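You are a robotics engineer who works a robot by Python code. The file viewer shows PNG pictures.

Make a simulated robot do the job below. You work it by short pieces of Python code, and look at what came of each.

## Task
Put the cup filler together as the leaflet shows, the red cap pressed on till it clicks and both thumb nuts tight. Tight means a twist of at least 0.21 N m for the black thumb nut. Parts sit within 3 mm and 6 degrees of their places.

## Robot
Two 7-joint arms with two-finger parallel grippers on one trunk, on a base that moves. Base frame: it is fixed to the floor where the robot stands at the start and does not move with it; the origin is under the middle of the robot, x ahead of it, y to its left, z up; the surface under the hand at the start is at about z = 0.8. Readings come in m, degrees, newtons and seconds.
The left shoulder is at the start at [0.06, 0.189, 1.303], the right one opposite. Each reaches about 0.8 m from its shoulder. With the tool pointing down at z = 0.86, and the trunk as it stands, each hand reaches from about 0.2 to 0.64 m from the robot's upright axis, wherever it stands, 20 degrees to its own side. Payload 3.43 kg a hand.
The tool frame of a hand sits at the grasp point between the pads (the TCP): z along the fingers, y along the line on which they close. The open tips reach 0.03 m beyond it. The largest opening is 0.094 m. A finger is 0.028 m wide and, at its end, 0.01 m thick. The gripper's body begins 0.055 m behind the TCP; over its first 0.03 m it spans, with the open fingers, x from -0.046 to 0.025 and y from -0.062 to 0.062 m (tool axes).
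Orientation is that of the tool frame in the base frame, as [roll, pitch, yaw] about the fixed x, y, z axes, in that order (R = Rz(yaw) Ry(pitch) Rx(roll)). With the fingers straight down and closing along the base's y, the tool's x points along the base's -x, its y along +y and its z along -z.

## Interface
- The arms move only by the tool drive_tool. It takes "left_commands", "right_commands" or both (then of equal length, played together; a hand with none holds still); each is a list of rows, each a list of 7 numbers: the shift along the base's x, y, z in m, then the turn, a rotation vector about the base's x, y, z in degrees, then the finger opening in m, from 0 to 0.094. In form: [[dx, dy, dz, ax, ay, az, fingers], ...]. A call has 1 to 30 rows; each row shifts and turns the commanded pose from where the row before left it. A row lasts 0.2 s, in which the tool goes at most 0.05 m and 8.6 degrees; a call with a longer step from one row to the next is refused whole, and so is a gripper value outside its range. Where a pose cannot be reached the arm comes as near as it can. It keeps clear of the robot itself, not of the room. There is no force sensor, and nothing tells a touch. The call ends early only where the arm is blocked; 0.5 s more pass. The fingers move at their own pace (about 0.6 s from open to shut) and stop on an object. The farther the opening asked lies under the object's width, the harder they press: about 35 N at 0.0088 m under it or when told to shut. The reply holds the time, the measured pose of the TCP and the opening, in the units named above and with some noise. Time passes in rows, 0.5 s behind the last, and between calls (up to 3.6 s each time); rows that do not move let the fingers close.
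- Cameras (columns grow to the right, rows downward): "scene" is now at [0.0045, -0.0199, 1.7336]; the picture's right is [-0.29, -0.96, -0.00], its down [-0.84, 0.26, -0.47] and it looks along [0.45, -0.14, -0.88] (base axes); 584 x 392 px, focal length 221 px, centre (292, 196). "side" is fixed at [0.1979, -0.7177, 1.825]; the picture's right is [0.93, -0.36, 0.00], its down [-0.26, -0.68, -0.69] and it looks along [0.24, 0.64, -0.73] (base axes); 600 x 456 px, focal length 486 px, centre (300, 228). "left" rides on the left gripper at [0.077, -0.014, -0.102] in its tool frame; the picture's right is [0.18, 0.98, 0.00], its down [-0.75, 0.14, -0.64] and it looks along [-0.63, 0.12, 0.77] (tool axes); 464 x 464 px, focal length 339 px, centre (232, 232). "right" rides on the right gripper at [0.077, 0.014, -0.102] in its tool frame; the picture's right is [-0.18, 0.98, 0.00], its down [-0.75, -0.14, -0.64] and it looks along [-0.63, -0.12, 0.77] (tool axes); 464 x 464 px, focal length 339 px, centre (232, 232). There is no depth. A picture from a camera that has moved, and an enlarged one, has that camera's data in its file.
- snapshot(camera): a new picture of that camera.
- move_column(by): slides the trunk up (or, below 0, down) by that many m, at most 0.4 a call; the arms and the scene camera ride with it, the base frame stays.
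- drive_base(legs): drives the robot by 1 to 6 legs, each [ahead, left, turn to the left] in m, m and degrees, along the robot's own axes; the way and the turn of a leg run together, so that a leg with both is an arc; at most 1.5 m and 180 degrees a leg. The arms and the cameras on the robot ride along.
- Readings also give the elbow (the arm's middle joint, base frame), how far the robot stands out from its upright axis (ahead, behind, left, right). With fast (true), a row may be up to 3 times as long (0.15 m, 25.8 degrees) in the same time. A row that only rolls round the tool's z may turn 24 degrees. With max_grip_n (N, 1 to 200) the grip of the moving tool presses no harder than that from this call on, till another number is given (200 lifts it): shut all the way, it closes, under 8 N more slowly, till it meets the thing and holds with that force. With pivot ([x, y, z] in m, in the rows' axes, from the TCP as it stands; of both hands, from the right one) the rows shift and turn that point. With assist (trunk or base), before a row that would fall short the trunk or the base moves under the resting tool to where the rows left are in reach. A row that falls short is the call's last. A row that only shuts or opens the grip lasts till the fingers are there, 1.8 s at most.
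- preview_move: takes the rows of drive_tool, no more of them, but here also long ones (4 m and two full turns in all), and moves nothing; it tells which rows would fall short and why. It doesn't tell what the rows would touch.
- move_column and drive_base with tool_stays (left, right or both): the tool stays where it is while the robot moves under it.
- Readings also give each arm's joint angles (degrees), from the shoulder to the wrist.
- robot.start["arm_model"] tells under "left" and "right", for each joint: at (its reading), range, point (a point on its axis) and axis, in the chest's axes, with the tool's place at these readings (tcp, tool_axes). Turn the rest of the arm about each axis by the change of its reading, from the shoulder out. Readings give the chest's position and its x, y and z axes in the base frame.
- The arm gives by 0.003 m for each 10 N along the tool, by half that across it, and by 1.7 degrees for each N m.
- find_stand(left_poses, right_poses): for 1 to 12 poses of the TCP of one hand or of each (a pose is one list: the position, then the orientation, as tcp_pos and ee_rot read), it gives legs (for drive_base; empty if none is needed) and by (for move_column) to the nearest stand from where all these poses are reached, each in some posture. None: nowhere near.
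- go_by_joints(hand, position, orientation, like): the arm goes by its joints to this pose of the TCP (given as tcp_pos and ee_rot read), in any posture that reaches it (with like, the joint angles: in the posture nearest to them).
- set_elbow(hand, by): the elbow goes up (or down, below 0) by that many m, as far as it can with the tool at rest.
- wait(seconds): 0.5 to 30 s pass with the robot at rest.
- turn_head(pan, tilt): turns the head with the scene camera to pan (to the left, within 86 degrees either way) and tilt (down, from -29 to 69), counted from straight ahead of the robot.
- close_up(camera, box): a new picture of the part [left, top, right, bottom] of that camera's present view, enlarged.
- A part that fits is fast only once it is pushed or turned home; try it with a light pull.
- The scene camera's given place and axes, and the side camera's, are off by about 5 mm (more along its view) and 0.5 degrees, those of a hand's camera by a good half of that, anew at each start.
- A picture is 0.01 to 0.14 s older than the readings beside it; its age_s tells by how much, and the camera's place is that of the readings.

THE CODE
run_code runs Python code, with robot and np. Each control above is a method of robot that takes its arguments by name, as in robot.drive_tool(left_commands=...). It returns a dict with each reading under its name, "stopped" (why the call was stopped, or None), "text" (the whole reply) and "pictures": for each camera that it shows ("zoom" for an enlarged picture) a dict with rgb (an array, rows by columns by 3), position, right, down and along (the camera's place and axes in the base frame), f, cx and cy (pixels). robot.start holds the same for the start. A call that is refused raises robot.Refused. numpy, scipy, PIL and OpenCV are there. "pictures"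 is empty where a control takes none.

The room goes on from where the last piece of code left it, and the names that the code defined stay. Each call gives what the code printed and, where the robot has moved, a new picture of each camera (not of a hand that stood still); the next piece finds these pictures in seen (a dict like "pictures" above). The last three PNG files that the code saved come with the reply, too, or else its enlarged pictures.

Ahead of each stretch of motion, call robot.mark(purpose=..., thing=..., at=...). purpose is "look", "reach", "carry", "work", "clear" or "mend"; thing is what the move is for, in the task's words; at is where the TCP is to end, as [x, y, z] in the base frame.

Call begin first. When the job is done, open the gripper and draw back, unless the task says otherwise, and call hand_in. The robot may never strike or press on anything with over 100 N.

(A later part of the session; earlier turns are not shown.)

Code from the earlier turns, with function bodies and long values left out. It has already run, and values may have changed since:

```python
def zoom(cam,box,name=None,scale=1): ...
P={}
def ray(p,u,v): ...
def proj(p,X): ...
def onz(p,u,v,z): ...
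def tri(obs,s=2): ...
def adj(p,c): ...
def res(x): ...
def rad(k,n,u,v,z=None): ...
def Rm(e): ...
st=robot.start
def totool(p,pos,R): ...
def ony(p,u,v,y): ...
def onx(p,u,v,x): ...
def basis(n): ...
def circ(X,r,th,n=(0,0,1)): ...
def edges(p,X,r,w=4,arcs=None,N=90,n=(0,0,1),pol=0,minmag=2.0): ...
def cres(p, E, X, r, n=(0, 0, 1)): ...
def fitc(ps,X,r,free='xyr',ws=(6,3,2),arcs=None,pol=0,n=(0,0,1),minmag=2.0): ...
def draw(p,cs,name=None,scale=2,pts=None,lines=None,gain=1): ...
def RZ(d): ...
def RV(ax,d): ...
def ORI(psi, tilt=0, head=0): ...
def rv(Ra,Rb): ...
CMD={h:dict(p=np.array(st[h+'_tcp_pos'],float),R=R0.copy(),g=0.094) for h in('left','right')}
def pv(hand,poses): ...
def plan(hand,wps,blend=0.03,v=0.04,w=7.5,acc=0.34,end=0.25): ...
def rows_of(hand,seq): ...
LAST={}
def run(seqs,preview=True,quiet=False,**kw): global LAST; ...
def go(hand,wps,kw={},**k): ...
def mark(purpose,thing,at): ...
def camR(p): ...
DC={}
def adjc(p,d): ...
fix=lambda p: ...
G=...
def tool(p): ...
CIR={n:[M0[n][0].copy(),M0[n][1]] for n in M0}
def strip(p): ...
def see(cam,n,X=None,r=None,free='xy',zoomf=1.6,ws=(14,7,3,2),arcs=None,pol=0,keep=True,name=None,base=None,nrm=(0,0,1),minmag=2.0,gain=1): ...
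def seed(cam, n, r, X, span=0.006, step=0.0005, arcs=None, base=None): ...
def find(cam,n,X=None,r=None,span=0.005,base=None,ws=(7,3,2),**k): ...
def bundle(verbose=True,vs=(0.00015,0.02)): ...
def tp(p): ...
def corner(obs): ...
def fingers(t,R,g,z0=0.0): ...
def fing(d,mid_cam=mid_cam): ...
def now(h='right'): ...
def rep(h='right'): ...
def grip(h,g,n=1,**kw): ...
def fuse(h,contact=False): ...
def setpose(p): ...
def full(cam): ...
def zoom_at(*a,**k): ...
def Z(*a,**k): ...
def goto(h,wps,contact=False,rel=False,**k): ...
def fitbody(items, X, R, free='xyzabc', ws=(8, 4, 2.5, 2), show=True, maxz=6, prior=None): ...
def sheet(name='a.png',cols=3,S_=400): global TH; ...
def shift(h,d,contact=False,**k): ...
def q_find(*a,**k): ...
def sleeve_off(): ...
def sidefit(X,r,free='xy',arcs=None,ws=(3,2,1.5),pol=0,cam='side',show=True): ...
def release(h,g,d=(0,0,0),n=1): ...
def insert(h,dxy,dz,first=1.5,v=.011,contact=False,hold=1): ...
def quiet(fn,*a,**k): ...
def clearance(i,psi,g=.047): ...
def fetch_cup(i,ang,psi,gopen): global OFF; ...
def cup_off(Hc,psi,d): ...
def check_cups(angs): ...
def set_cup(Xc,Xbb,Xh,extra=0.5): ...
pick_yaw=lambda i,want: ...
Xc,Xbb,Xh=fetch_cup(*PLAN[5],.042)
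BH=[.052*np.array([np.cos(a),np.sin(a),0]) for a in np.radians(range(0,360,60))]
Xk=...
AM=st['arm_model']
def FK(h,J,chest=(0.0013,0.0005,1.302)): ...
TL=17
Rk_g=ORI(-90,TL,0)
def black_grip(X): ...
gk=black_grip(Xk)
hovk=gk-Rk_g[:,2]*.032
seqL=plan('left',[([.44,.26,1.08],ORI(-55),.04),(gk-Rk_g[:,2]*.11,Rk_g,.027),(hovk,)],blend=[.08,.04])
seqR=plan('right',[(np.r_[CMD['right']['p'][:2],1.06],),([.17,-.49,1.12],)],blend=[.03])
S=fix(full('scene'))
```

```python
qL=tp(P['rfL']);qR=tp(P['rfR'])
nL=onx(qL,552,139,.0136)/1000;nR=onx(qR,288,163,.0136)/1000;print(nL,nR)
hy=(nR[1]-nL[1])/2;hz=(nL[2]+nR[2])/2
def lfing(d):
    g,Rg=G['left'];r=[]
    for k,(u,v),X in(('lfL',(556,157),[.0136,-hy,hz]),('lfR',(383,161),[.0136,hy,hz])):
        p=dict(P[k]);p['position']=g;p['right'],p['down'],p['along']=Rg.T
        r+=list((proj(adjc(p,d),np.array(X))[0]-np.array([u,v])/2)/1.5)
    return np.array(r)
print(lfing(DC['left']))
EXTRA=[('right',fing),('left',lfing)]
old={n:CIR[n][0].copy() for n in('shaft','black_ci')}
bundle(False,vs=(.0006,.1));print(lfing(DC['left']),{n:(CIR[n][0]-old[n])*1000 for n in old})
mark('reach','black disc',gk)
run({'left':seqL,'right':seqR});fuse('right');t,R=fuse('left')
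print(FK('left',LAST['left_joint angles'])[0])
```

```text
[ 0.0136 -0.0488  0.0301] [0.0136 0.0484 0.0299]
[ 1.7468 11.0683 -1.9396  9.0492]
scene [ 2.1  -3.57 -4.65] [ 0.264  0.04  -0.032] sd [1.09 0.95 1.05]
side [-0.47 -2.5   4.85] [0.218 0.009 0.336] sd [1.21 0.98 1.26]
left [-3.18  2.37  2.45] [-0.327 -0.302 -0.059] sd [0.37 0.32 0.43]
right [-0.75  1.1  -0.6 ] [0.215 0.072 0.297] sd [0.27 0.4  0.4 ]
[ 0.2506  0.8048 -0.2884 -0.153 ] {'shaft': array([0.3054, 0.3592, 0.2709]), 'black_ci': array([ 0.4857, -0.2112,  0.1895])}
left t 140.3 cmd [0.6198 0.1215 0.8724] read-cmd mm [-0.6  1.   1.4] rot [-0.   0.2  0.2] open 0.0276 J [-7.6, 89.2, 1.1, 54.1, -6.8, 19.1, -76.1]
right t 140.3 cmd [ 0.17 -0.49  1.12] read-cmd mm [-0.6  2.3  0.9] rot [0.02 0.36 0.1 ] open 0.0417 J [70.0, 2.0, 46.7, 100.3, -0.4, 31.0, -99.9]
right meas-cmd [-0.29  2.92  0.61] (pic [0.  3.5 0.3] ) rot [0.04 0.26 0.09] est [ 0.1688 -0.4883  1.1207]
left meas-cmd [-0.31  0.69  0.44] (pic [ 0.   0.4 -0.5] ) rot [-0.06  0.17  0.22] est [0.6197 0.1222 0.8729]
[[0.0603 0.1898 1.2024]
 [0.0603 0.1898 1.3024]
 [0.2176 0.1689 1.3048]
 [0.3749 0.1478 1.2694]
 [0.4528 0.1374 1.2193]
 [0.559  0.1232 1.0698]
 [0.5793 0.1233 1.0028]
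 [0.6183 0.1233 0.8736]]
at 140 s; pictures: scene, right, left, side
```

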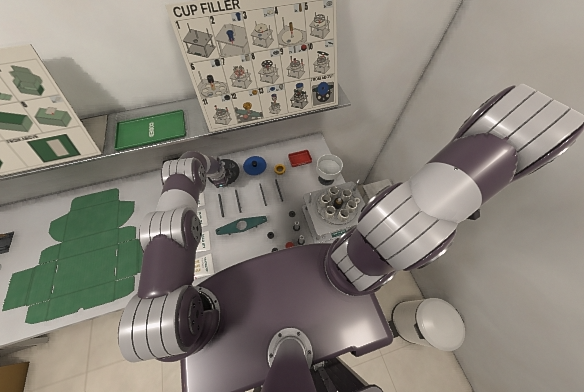

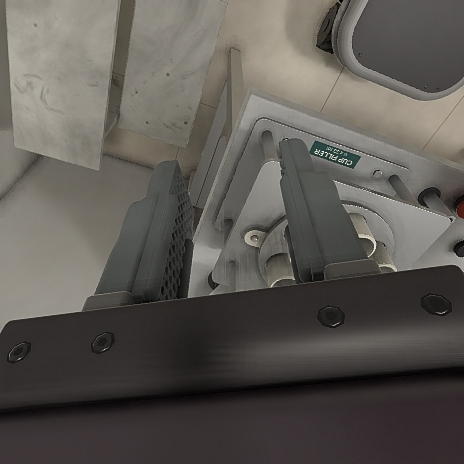

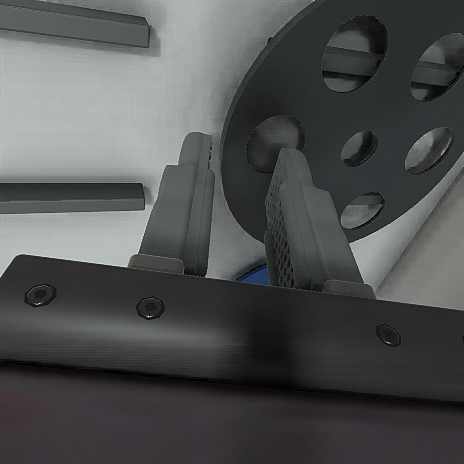

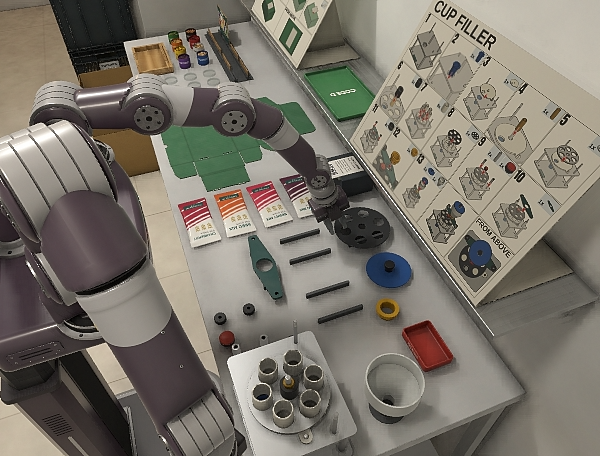

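```python
Sh=CIR['shaft'][0].copy()
def blk(cam,idx,arc=(20,190)): return [(cam,BH[i],.01595,[arc]) for i in idx]
Xk2,Rk2=fitbody(blk('left',[0,1,2,3,5],(60,240))+[('left',[0,0,0],.0112,[(60,240)])],Xk+[.0005,-.0002,0],np.eye(3),free='xyzabc',ws=(14,8,4,3,2),maxz=4)
sheet()
draw(fix(Z('left',[190,90,330,230],'t')),[(Xk2+BH[3],.01595),(Xk2,.0796),(Xk2-[0,0,.006],.0796)],'b.png',lines=fingers(t,R,.027),gain=1.6)
def cups_now(cam='side'):
    out=[]
    for h in BH:
        X,_=quiet(sidefit,np.r_[Sh[:2]+[-.0008,-.0009],.9673]+h,.0162,show=False,ws=(5,3,2),cam=cam);out.append(X)
    out=np.array(out);c=out.mean(0);d=out-c-np.array(BH);yaw=np.mean([np.cross(h,e)[2] for h,e in zip(BH,d)])/.052**2
    print(cam,'centre',c,'yaw',round(np.degrees(yaw),2),'dev',np.round((d-np.cross([0,0,yaw],BH))[:,:2]*1000,1).tolist());return c,np.degrees(yaw)
CCup,yawC=cups_now();cups_now('scene')
a,_=sidefit(Sh,.0049,show=False);sidefit(np.r_[Sh[:2]+[-.0005,-.0008],.9688],.0104,arcs=[(330,50),(120,200)],show=False)
Z('side',[245,345,335,425],'t','c.png',1.5)
```

```text
pose [0.7061 0.1231 0.8223] rot [-0.07 -0.14 -0.1 ] change [-0.25  1.79 -0.47 -0.07 -0.14 -0.1 ] [(49, 60), (39, 54), (47, 59), (41, 59), (56, 57), (51, 60)]
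side centre [ 0.3261 -0.3132  0.9673] yaw -0.16 dev [[-0.5, 0.1], [-0.0, -0.7], [0.6, 0.1], [-0.3, -0.6], [-0.1, 0.4], [0.3, 0.7]]
scene centre [ 0.3261 -0.3128  0.9673] yaw 0.16 dev [[-0.6, 0.0], [0.0, -0.6], [0.7, 0.5], [-0.5, -0.1], [0.6, -0.5], [-0.2, 0.7]]
side [ 0.3266 -0.3127  0.9858] 9.8 (54, 0.17)
side [ 0.3266 -0.3141  0.9688] 20.8 (21, 0.29)
at 140 s; pictures: a.png, b.png, c.png
```

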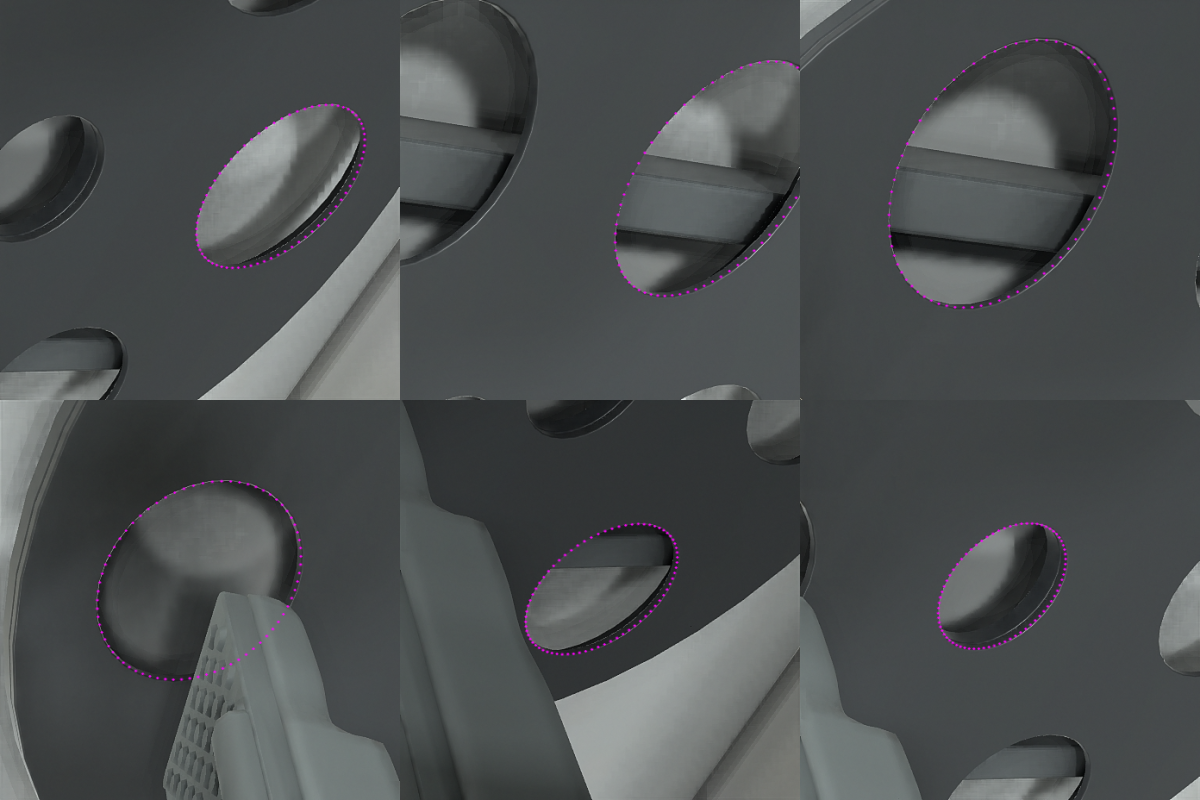

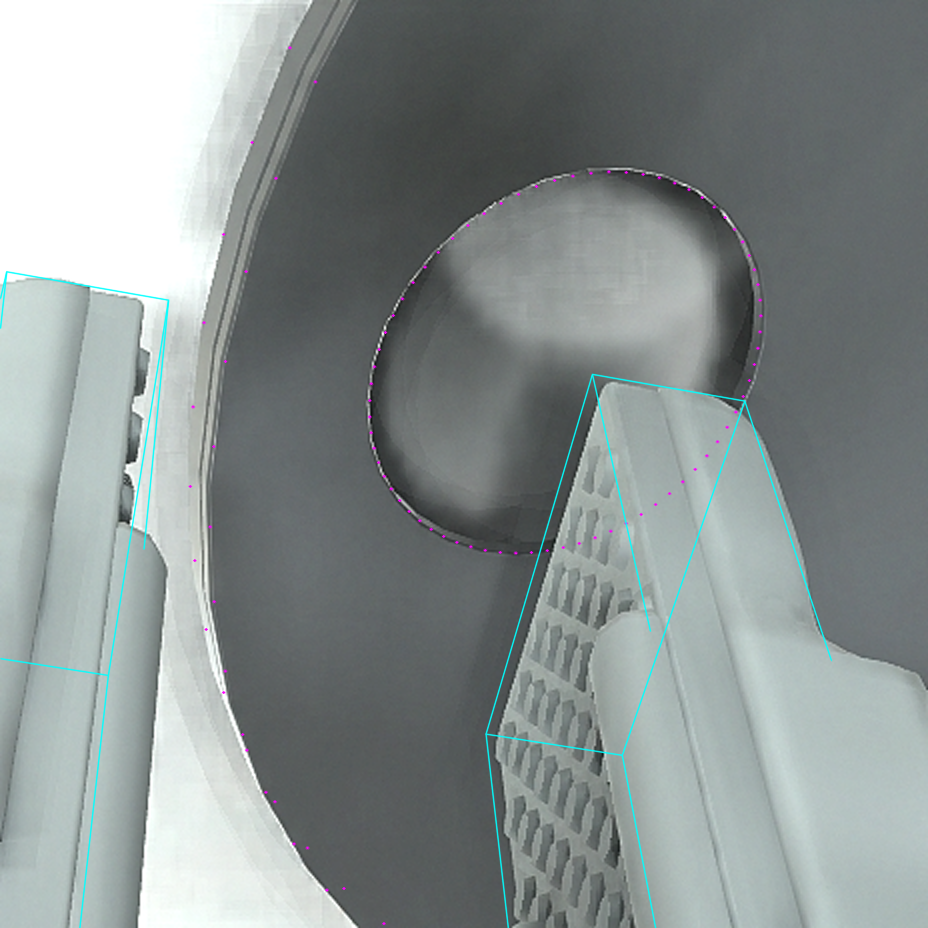

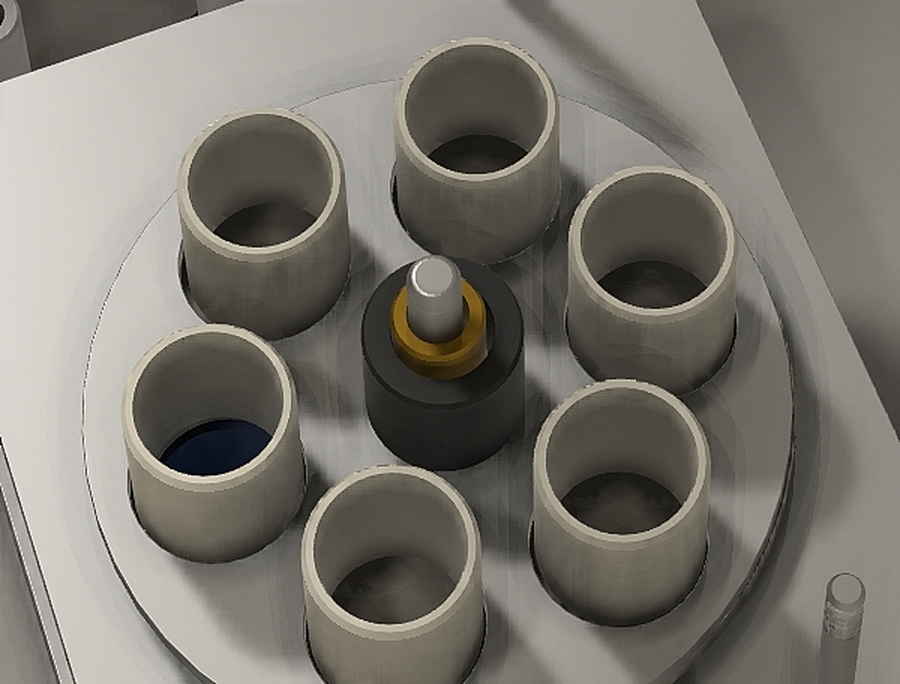

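```python
gk=black_grip(Xk2)
mark('reach','black disc',gk)
t,R=goto('left',[(gk-Rk_g[:,2]*.016,None,.0265),(gk,)],rel=True,v=.008,blend=.004)
Xk3,Rk3=fitbody(blk('left',[0,2,3,5],(60,240))+[('left',[0,0,0],.0112,[(60,240)])],Xk2,np.eye(3),free='xyzabc',ws=(14,8,4,3,2),maxz=4,show=False)
print('grip point - tcp',(black_grip(Xk3)-t)*1000)
draw(fix(Z('left',[190,90,330,230],'t')),[(Xk3+BH[3],.01595)],'b.png',gain=1.6,scale=1.5)
```

```text
left t 142.1 cmd [0.6296 0.1224 0.8409] read-cmd mm [-0.4  0.7 -0.3] rot [-0.   0.2  0.2] open 0.0276 J [-7.3, 100.2, -2.9, 41.6, -5.3, 24.4, -78.0]
left meas-cmd [-0.24  0.58 -0.6 ] (pic [-0.1  0.4 -0.9] ) rot [-0.01  0.2   0.21] est [0.6294 0.123  0.8409]
pose [0.706  0.1228 0.8222] rot [-0.04 -0.27 -0.25] change [-0.02 -0.29 -0.09 -0.04 -0.27 -0.25] [(34, 42), (41, 57), (36, 55), (43, 47), (44, 60)]
grip point - tcp [ 0.0029 -0.2386  0.3843]
at 142 s; pictures: scene, left, side, b.png
```

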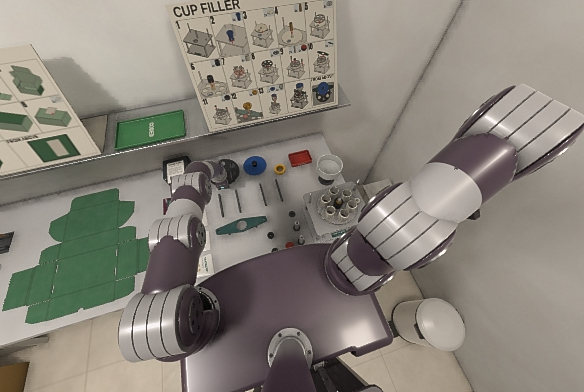

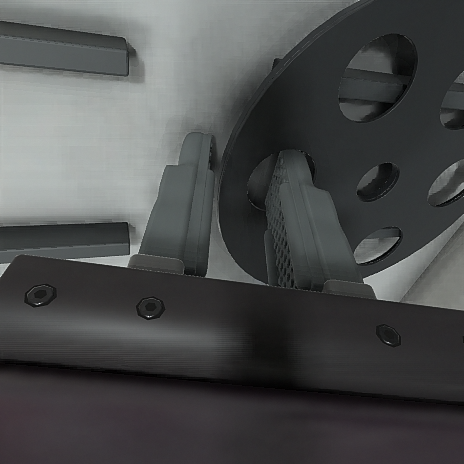

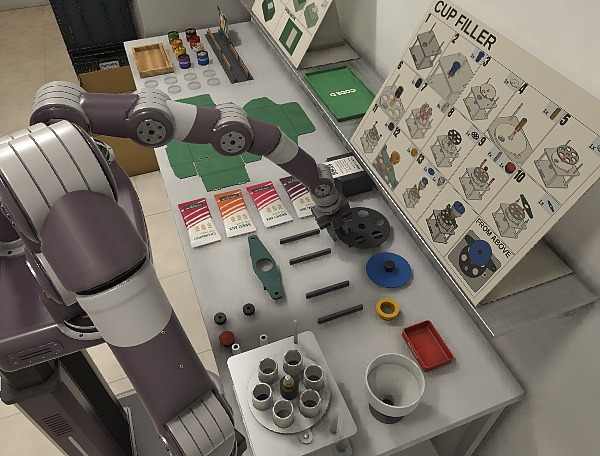

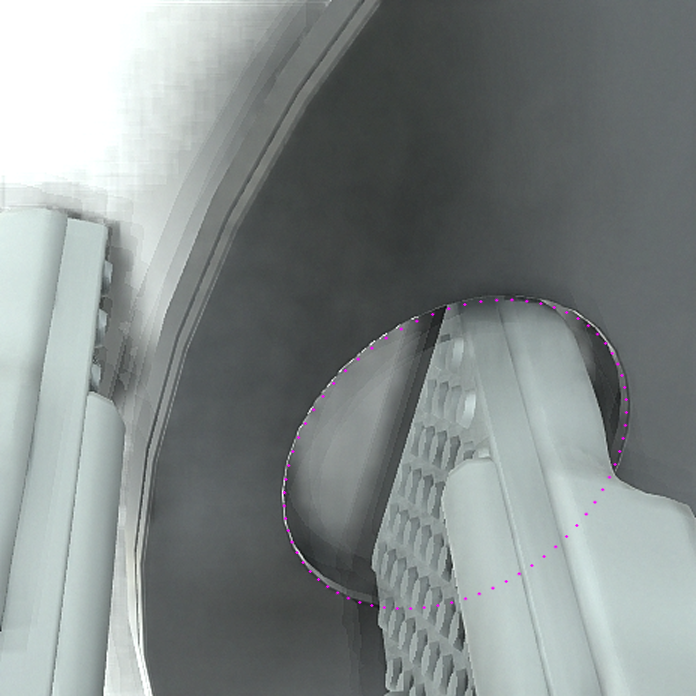

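```python
grip('left',0.0,max_grip_n=45)
mark('carry','black disc',[.2875,-.247,.988])
t,R=shift('left',[-4,0,22],v=.01)
BL=blk('left',[0,2,3,5],(60,240))+[('left',[0,0,0],.0112,[(60,240)])]
Xk4,Rk4=fitbody(BL,Xk3+[-.004,0,.022],np.eye(3),free='xyzabc',ws=(30,16,8,4,3,2),maxz=3)
print('in tool',R.T@(Xk4-t)*1000)
sheet()
```

```text
left t 142.6 cmd [0.6296 0.1224 0.8409] read-cmd mm [ 0.   0.8 -0.3] rot [0.1 0.1 0.2] open 0.0193 J [-7.3, 100.4, -3.0, 41.3, -5.3, 24.6, -78.1]
left t 144.2 cmd [0.6256 0.1224 0.8629] read-cmd mm [-1.2  0.5  0.9] rot [-0.   0.5  0.2] open 0.019 J [-7.4, 92.6, 0.0, 49.7, -5.9, 21.2, -77.2]
left meas-cmd [-0.99  0.15  1.56] (pic [-0.8 -0.2  2.2] ) rot [-0.02  0.42  0.2 ] est [0.6251 0.1228 0.8637]
pose [0.7011 0.1238 0.8453] rot [-0.12 -0.    0.09] change [-0.96  1.    1.   -0.12 -0.    0.09] [(40, 41), (43, 59), (49, 60), (56, 58), (49, 58)]
in tool [ 0.8151 67.5026 39.5249]
at 144 s; pictures: scene, left, side, a.png
```

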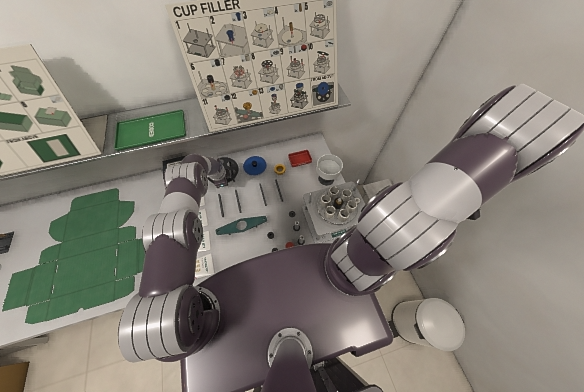

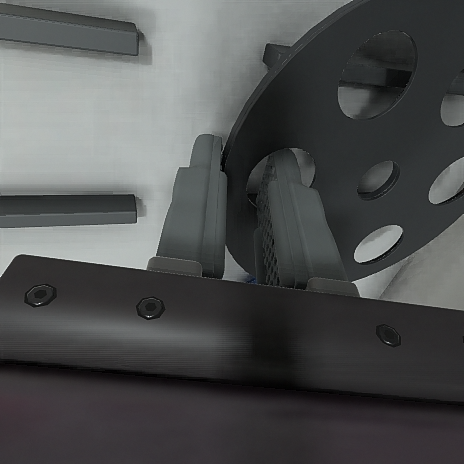

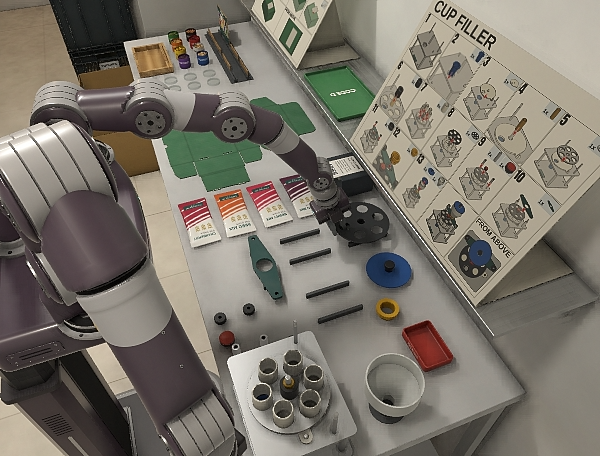

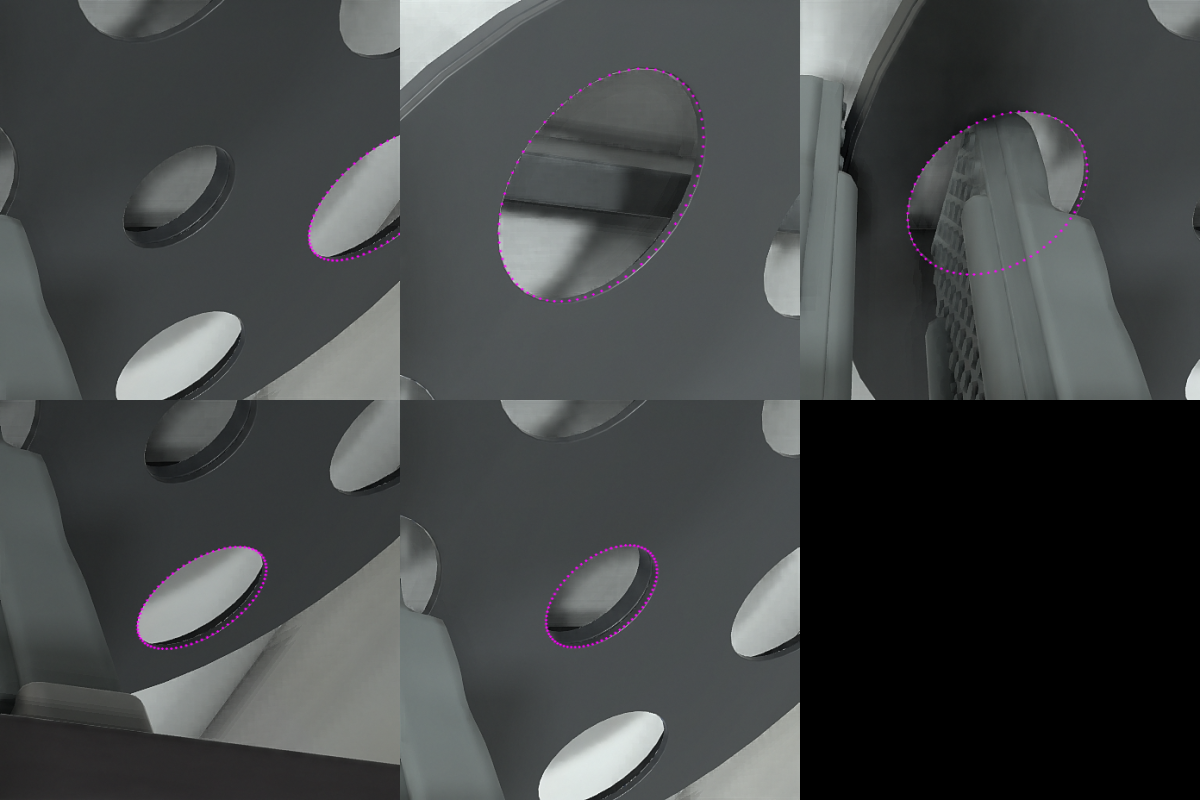

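```python
ink=R.T@(Xk4-t);Rrel=R.T@Rk4
Rf=RZ(-60-0.1)@CMD['left']['R']
tgt=np.r_[CCup[:2],.9865+.005+.006]-RZ(-60.1)@(Xk4-t);print(tgt)
SLs=np.array([.06,.189])
def arc(h,r,z): return np.r_[SLs+r*np.array([np.cos(np.radians(h)),np.sin(np.radians(h))]),z]
Rc=CMD['left']['R']
wps=[(arc(-8,.53,.905),RZ(-3)@Rc),(arc(-22,.50,1.0),RZ(-20)@Rc),(arc(-36,.495,1.047),RZ(-34)@Rc),(arc(-50,.495,1.047),RZ(-48)@Rc),(np.r_[tgt[:2],1.047],Rf),(tgt,)]
t,R=goto('left',wps,blend=[.05,.06,.06,.05,.014],v=.033,acc=.2,end=.16)
print(FK('left',LAST['left_joint angles'])[0])
```

```text
[ 0.2873 -0.2478  1.0159]
left t 149.1 cmd [ 0.2877 -0.2483  1.0153] read-cmd mm [-0.2  1.3 -0. ] rot [ 0.27 -0.07  0.1 ] open 0.019 J [-62.9, 51.1, 12.8, 90.6, -6.9, 8.7, -80.5]
left meas-cmd [-0.89  1.39  0.29] (pic [-1.6  1.5  0.6] ) rot [ 0.28 -0.07  0.11] est [ 0.2871 -0.2474  1.0158]
[[ 0.0603  0.1898  1.2024]
 [ 0.0603  0.1898  1.3024]
 [ 0.1165  0.0799  1.4022]
 [ 0.1883 -0.0607  1.441 ]
 [ 0.2196 -0.1217  1.3779]
 [ 0.2558 -0.1922  1.2119]
 [ 0.2663 -0.2097  1.1449]
 [ 0.2864 -0.2435  1.0158]]
at 149 s; pictures: scene, left, side
```

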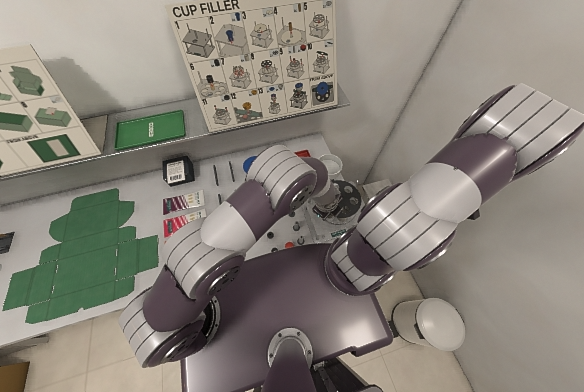

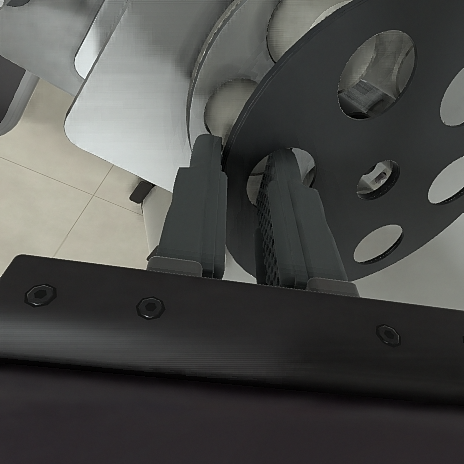

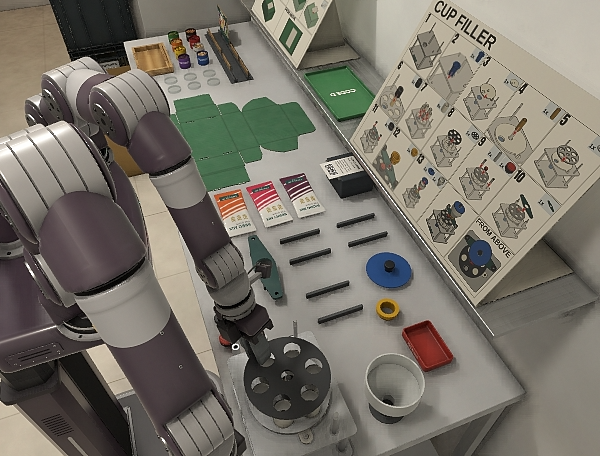

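```python
def scene_anchor(names=('postR','postL')):
    # remove the scene camera's per-view offset with fixed landmarks
    global DC
    p0=full('scene');its=[]
    for n,X,r,arcs in names:
        p=zoom_at('scene',X,r*1.5,fix);Xf,rf,Es,q=fitc([fix(p)],X,r,'xy',ws=(5,3,2,1.5),arcs=arcs);print(' anchor',n,np.round((Xf-X)*1000,2),q);its.append(X-Xf)
    e=np.mean(its,0);DC['scene']=DC['scene']+np.r_[camR(p0).T@e,0,0,0]
def black_pose(X,R_,free='xyzabc',cams_=('side','scene'),show=False):
    its=[]
    if 'side' in cams_: its+=[('side',R_.T@BH[i],.016,[(170,350)]) for i in(0,1,3,4,5)]+[('side',[0,0,0],.0796,[(340,100)])]
    if 'scene' in cams_: its+=[('scene',R_.T@BH[i],.016,[(60,230)]) for i in(3,4,5)]+[('scene',[0,0,0],.0796,[(250,350)])]
    return fitbody(its,X,R_,free=free,ws=(6,4,2.5,2),show=show)
Xe=t+R@ink;print('by kinematics',Xe,rv(RZ(-60),R@Rrel))
Xk5,Rk5=black_pose(Xe,np.eye(3),'xyc',('side',))
Xk6,Rk6=black_pose(Xe,np.eye(3),'xyzc')
draw(fix(Z('scene',[300,165,397,230],'t')),[(Xk6+Rk6@h,.016) for h in BH]+[(Xk6,.0796),(CIR['postR'][0],.003),(CIR['postL'][0],.003)],'a.png',scale=1.5)
draw(fix(Z('side',[235,330,345,414],'t')),[(Xk6+Rk6@h,.016) for h in BH]+[(Xk6,.0796),(Sh,.005)],'b.png',scale=1.5)
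print('to cups',(Xk5-CCup)*1000,(Xk6-CCup)*1000)
```

```text
by kinematics [ 0.3258 -0.3129  0.9975] [-0.1079 -0.079  -0.0611]
pose [ 0.3246 -0.3139  0.9975] rot [ 0.    0.   -0.01] change [-1.2  -1.04  0.    0.    0.   -0.01] [(49, 60), (56, 60), (55, 60), (44, 57), (44, 56), (39, 39)]
pose [ 0.3249 -0.3129  0.9954] rot [ 0.    0.   -0.03] change [-0.9  -0.06 -2.13  0.    0.   -0.03] [(58, 60), (59, 60), (56, 59), (54, 58), (44, 56), (21, 39), (42, 52), (51, 55), (56, 56), (33, 33)]
to cups [-1.429  -0.6923 30.2448] [-1.1295  0.2841 28.1166]
at 149 s; pictures: a.png, b.png
```

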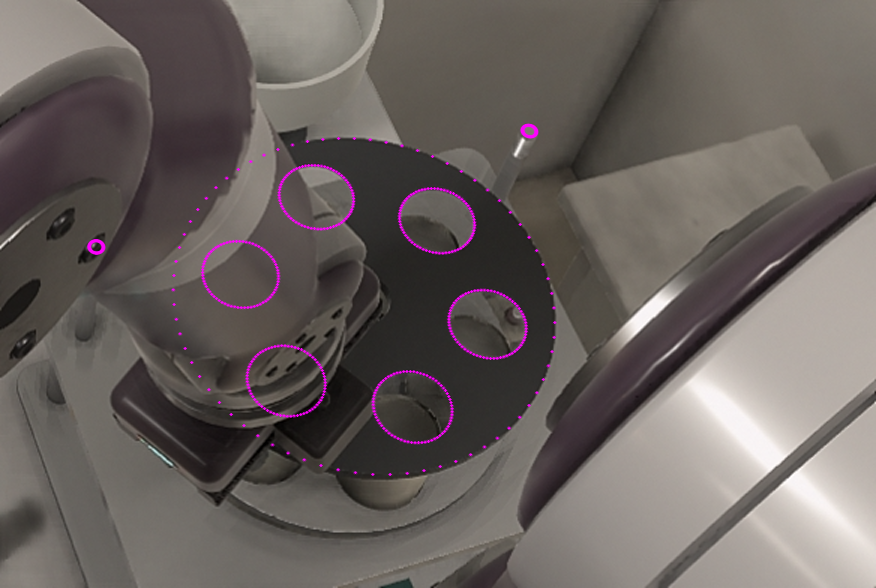

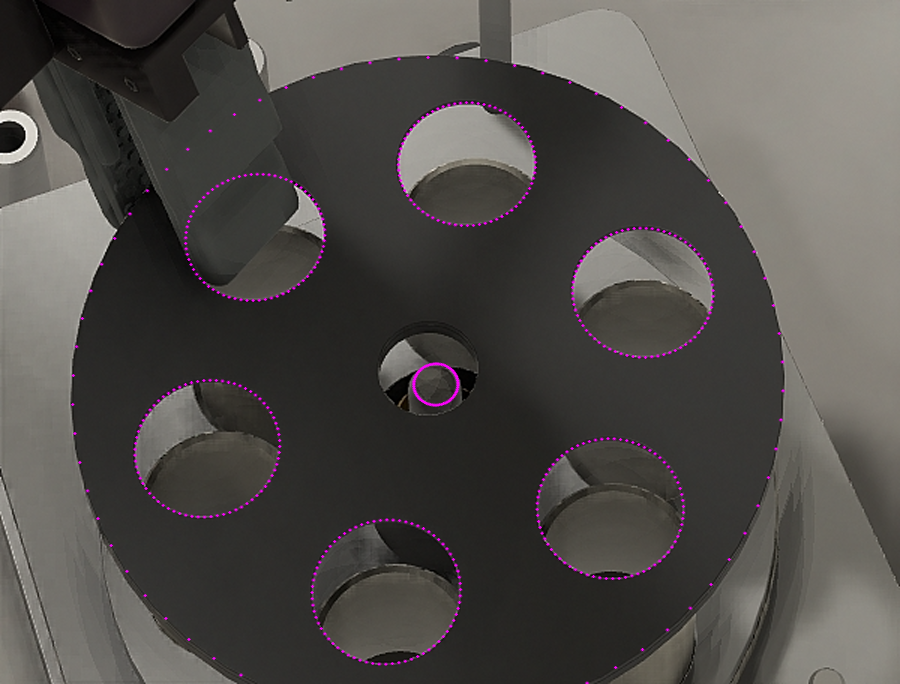

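```python
t,R=insert('left',[1.5,0],18.5,first=4,v=.008)
Xe=t+R@ink;print('by kinematics',Xe)
Xk5,Rk5=black_pose(Xe-[0,0,.001],np.eye(3),'xyc',('side',))
scene_anchor([('postR',CIR['postR'][0],.003,None)])
Xk6,Rk6=black_pose(Xe,np.eye(3),'xyzabc')
print('to cups',(Xk5-CCup)*1000,(Xk6-CCup)*1000)
Xl,Rl=fitbody([(c,h,r,[(0,180)]) for c,h,r,_ in BL],Xe,R@Rrel,free='xyzabc',ws=(8,4,3,2),maxz=3,show=False);print('in tool',R.T@(Xl-t)*1000,rv(RZ(-60),Rl))
Xs,_=q_find('left','shaft',r=.0047,free='xy',span=.003,keep=False);print('disc-shaft (hand)',(Xl-Xs)*1000,' wanted',(np.array([.3263,-.3133])-Sh[:2])*1000)
sheet()
draw(fix(Z('side',[250,345,330,406],'t')),[(CCup+h,.0162) for h in BH]+[(Sh,.005)],'b.png',scale=2,gain=1.4)
```

```text
left t 150.5 cmd [ 0.2892 -0.2483  0.9968] read-cmd mm [-2.   2.3  0.7] rot [ 0.27 -0.07  0.1 ] open 0.019 J [-62.8, 53.6, 13.4, 88.8, -8.0, 7.4, -79.2]
left meas-cmd [-2.46  1.56  1.64] (pic [-2.9  0.8  2.6] ) rot [ 0.2  -0.01  0.17] est [ 0.2878 -0.2472  0.9978]
by kinematics [ 0.3266 -0.3126  0.9796]
pose [ 0.3255 -0.3137  0.9786] rot [ 0.    0.   -0.01] change [-1.04 -1.11  0.    0.    0.   -0.01] [(55, 59), (50, 57), (56, 59), (45, 60), (45, 60), (39, 39)]
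 anchor postR [-0.2  -0.02  0.  ] (81, 0.12)
pose [ 0.3256 -0.3137  0.9785] rot [ 0.36 -0.02 -0.  ] change [-0.98 -1.03 -1.16  0.36 -0.02 -0.  ] [(53, 60), (50, 56), (54, 59), (55, 59), (45, 59), (40, 40), (27, 44), (40, 51), (48, 54), (33, 33)]
to cups [-0.5252 -0.5312 11.3411] [-0.4735 -0.4587 11.1829]
pose [ 0.3265 -0.3126  0.9794] rot [  0.01   0.11 -60.08] change [-0.06  0.07 -0.21  0.22  0.13 -0.05] [(38, 40), (51, 61), (45, 58), (28, 34), (41, 60)]
in tool [ 0.7963 67.3592 39.696 ] [ 0.0569  0.0865 -0.0796]
shaft left [ 0.3274 -0.3122  0.9858] d 9.4 off [0.05 0.08 0.  ] (36, 1.15) 90
disc-shaft (hand) [-0.8438 -0.3608 -6.3844]  wanted [-0.407  -0.8111]
at 151 s; pictures: scene, left, side, a.png, b.png
```

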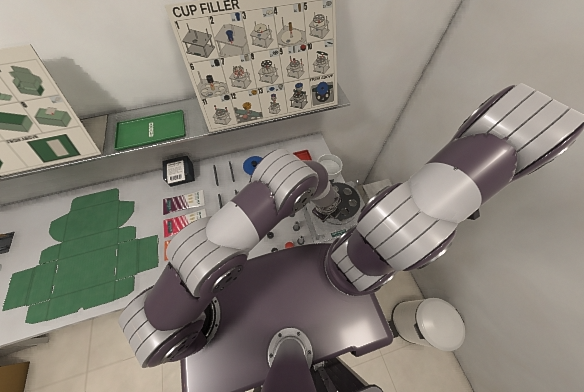

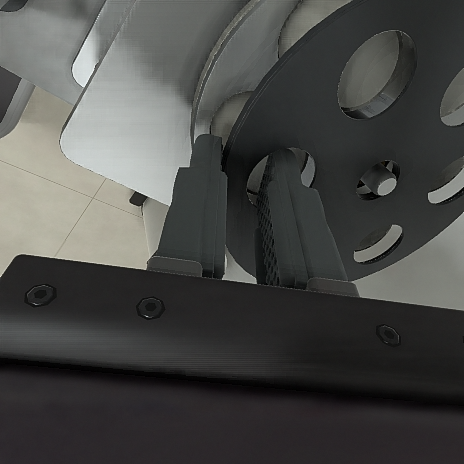

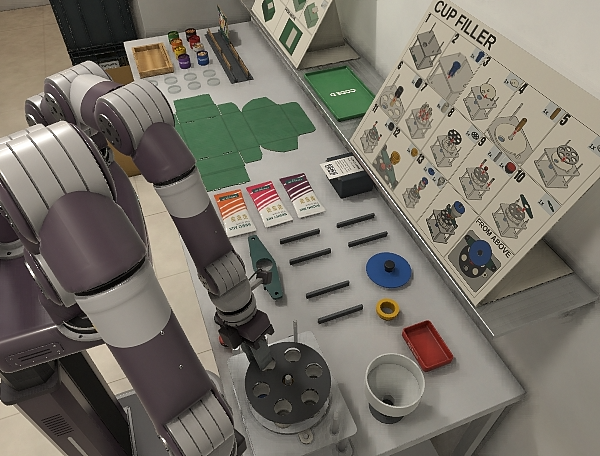

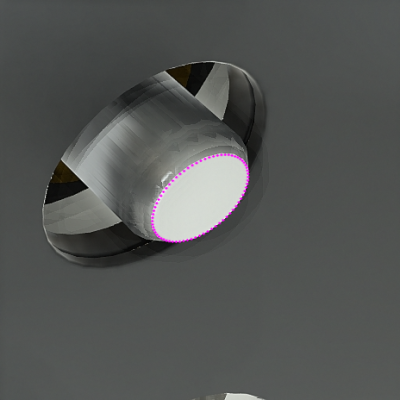

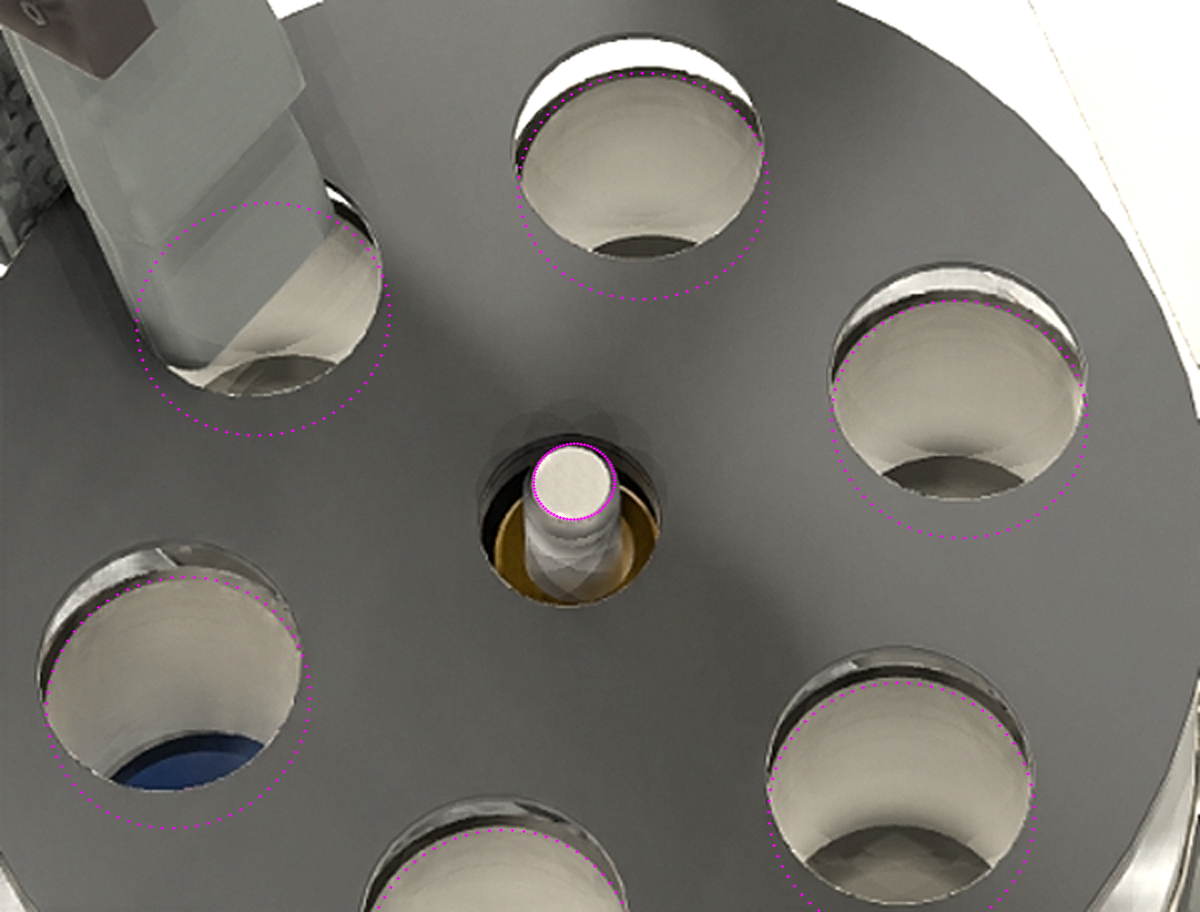

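```python
t,R=insert('left',[.7,.1],9.0,first=1,v=.003)
Xe=t+R@ink;print('by kinematics',Xe)
scene_anchor([('postR',CIR['postR'][0],.003,None)])
Xk6,Rk6=black_pose(Xe-[.001,.001,.001],np.eye(3),'xyzabc')
print('to cups',(Xk6-CCup)*1000)
Xl,Rl=fitbody([(c,h,r,[(0,180)]) for c,h,r,_ in BL[:4]],Xe,R@Rrel,free='xyzabc',ws=(12,8,4,3,2),maxz=3,show=False);print('in tool',R.T@(Xl-t)*1000,rv(RZ(-60),Rl))
draw(fix(Z('side',[250,345,330,406],'t')),[],'b.png',scale=1.5,gain=1.4)
```

```text
left t 152.6 cmd [ 0.2899 -0.2482  0.9878] read-cmd mm [-1.   2.1  2. ] rot [ 0.36 -0.02  0.2 ] open 0.019 J [-62.6, 55.1, 13.4, 87.7, -7.8, 7.1, -79.7]
left meas-cmd [-1.23  1.39  2.07] (pic [-1.4  0.7  2.2] ) rot [ 0.32 -0.01  0.22] est [ 0.2887 -0.247   0.9892]
by kinematics [ 0.3275 -0.3124  0.9709]
 anchor postR [0.01 0.07 0.  ] (71, 0.1)
pose [ 0.3273 -0.3138  0.97  ] rot [ 0.69  0.09 -0.02] change [ 0.77 -0.38  0.05  0.69  0.09 -0.02] [(55, 59), (50, 57), (58, 60), (47, 57), (54, 60), (40, 40), (29, 40), (52, 54), (42, 49), (33, 33)]
to cups [ 1.2509 -0.6075  2.6914]
pose [ 0.3275 -0.3124  0.9707] rot [  0.09   0.16 -60.05] change [-0.07  0.07 -0.24  0.23  0.13 -0.05] [(33, 42), (49, 60), (49, 60), (47, 59)]
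in tool [ 0.7886 67.345  39.7293] [ 0.1503  0.0872 -0.0498]
at 153 s; pictures: scene, left, side, b.png
```

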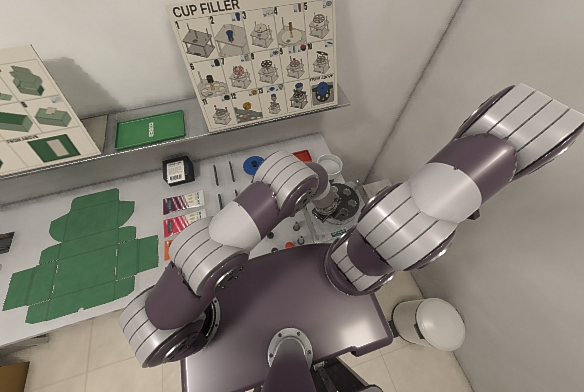

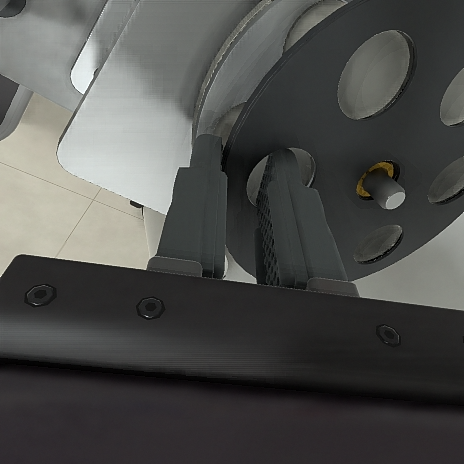

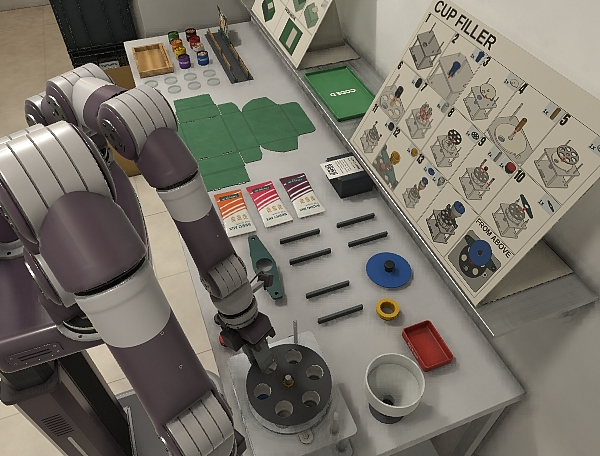

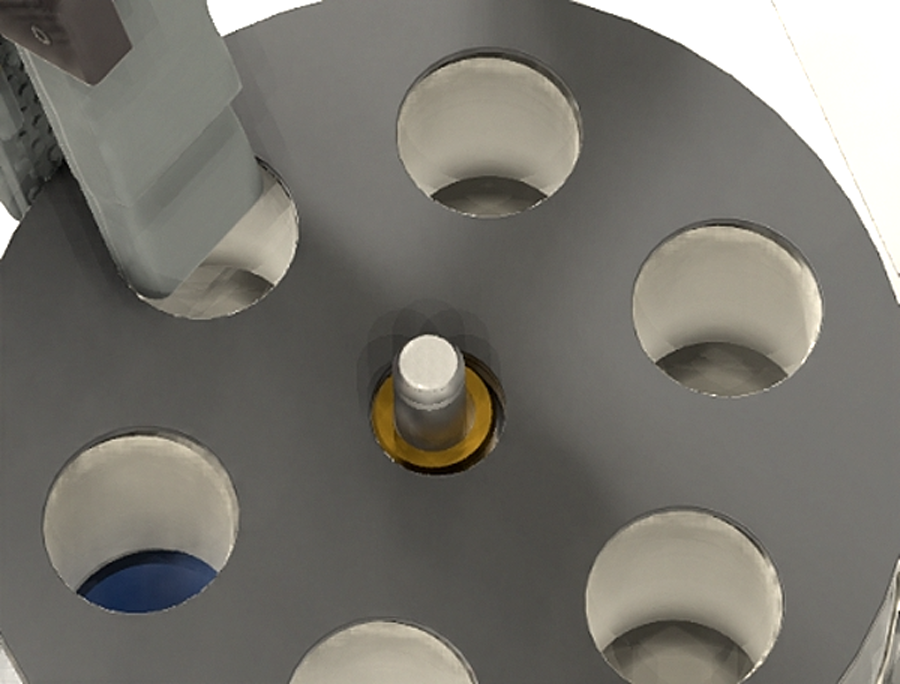

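```python
mark('clear','black disc',[.40,.42,1.12])
release('left',.026,(-.8,.3,-.7),n=2)
c=CMD['left'];Rc=c['R']
seqL=plan('left',[(c['p']-Rc[:,2]*.05,),(arc(-45,.47,1.08),RZ(15)@Rc),(arc(-10,.45,1.11),ORI(-100,6,-10)),(arc(34,.42,1.13),ORI(-56))],blend=[.018,.06,.08],acc=.2,v=.045)
SpA=CIR['spA_i'][0];SpB=CIR['spB_i'][0];print(SpA,SpB,len(seqL))
run({'left':seqL});fuse('left')
scene_anchor([('postR',CIR['postR'][0],.003,None),('postL',CIR['postL'][0],.003,None)])
its=[('side',h,.016,[(170,350)]) for h in BH]+[('scene',h,.016,[(60,230)]) for h in BH]
Xk7,Rk7=fitbody(its,np.r_[CCup[:2],.9695],np.eye(3),ws=(5,3,2),show=False)
print('black - shaft',(Xk7-Sh)*1000)
Z('side',[235,335,345,440],'t','a.png',1.5);Z('scene',[300,170,385,235],'t','b.png',1.5)
```

```text
[ 0.3265 -0.1426  0.861 ] [ 0.2616 -0.1425  0.861 ] 22
left t 159.7 cmd [0.4082 0.4239 1.13  ] read-cmd mm [-0.3  0.8  0.2] rot [-0.25  0.19 -0.1 ] open 0.0259 J [34.2, 33.9, 10.1, 97.1, 0.1, 39.0, -90.4]
left meas-cmd [0.31 1.09 0.05] (pic [ 0.9  1.3 -0.1] ) rot [-0.2   0.12 -0.11] est [0.4077 0.425  1.1307]
 anchor postR [ 0.03 -0.02  0.  ] (68, 0.1)
 anchor postL [-0.61  0.49  0.  ] (45, 0.49)
pose [ 0.3273 -0.3138  0.9687] rot [ 0.13  0.15 -0.12] change [ 1.2  -0.64 -0.77  0.13  0.15 -0.12] [(51, 60), (55, 60), (55, 59), (48, 60), (57, 60), (48, 58), (46, 52), (46, 54), (40, 54), (53, 56), (46, 53), (48, 51)]
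black - shaft [  0.554   -1.3605 -17.0882]
at 160 s; pictures: scene, left, side, a.png, b.png
```

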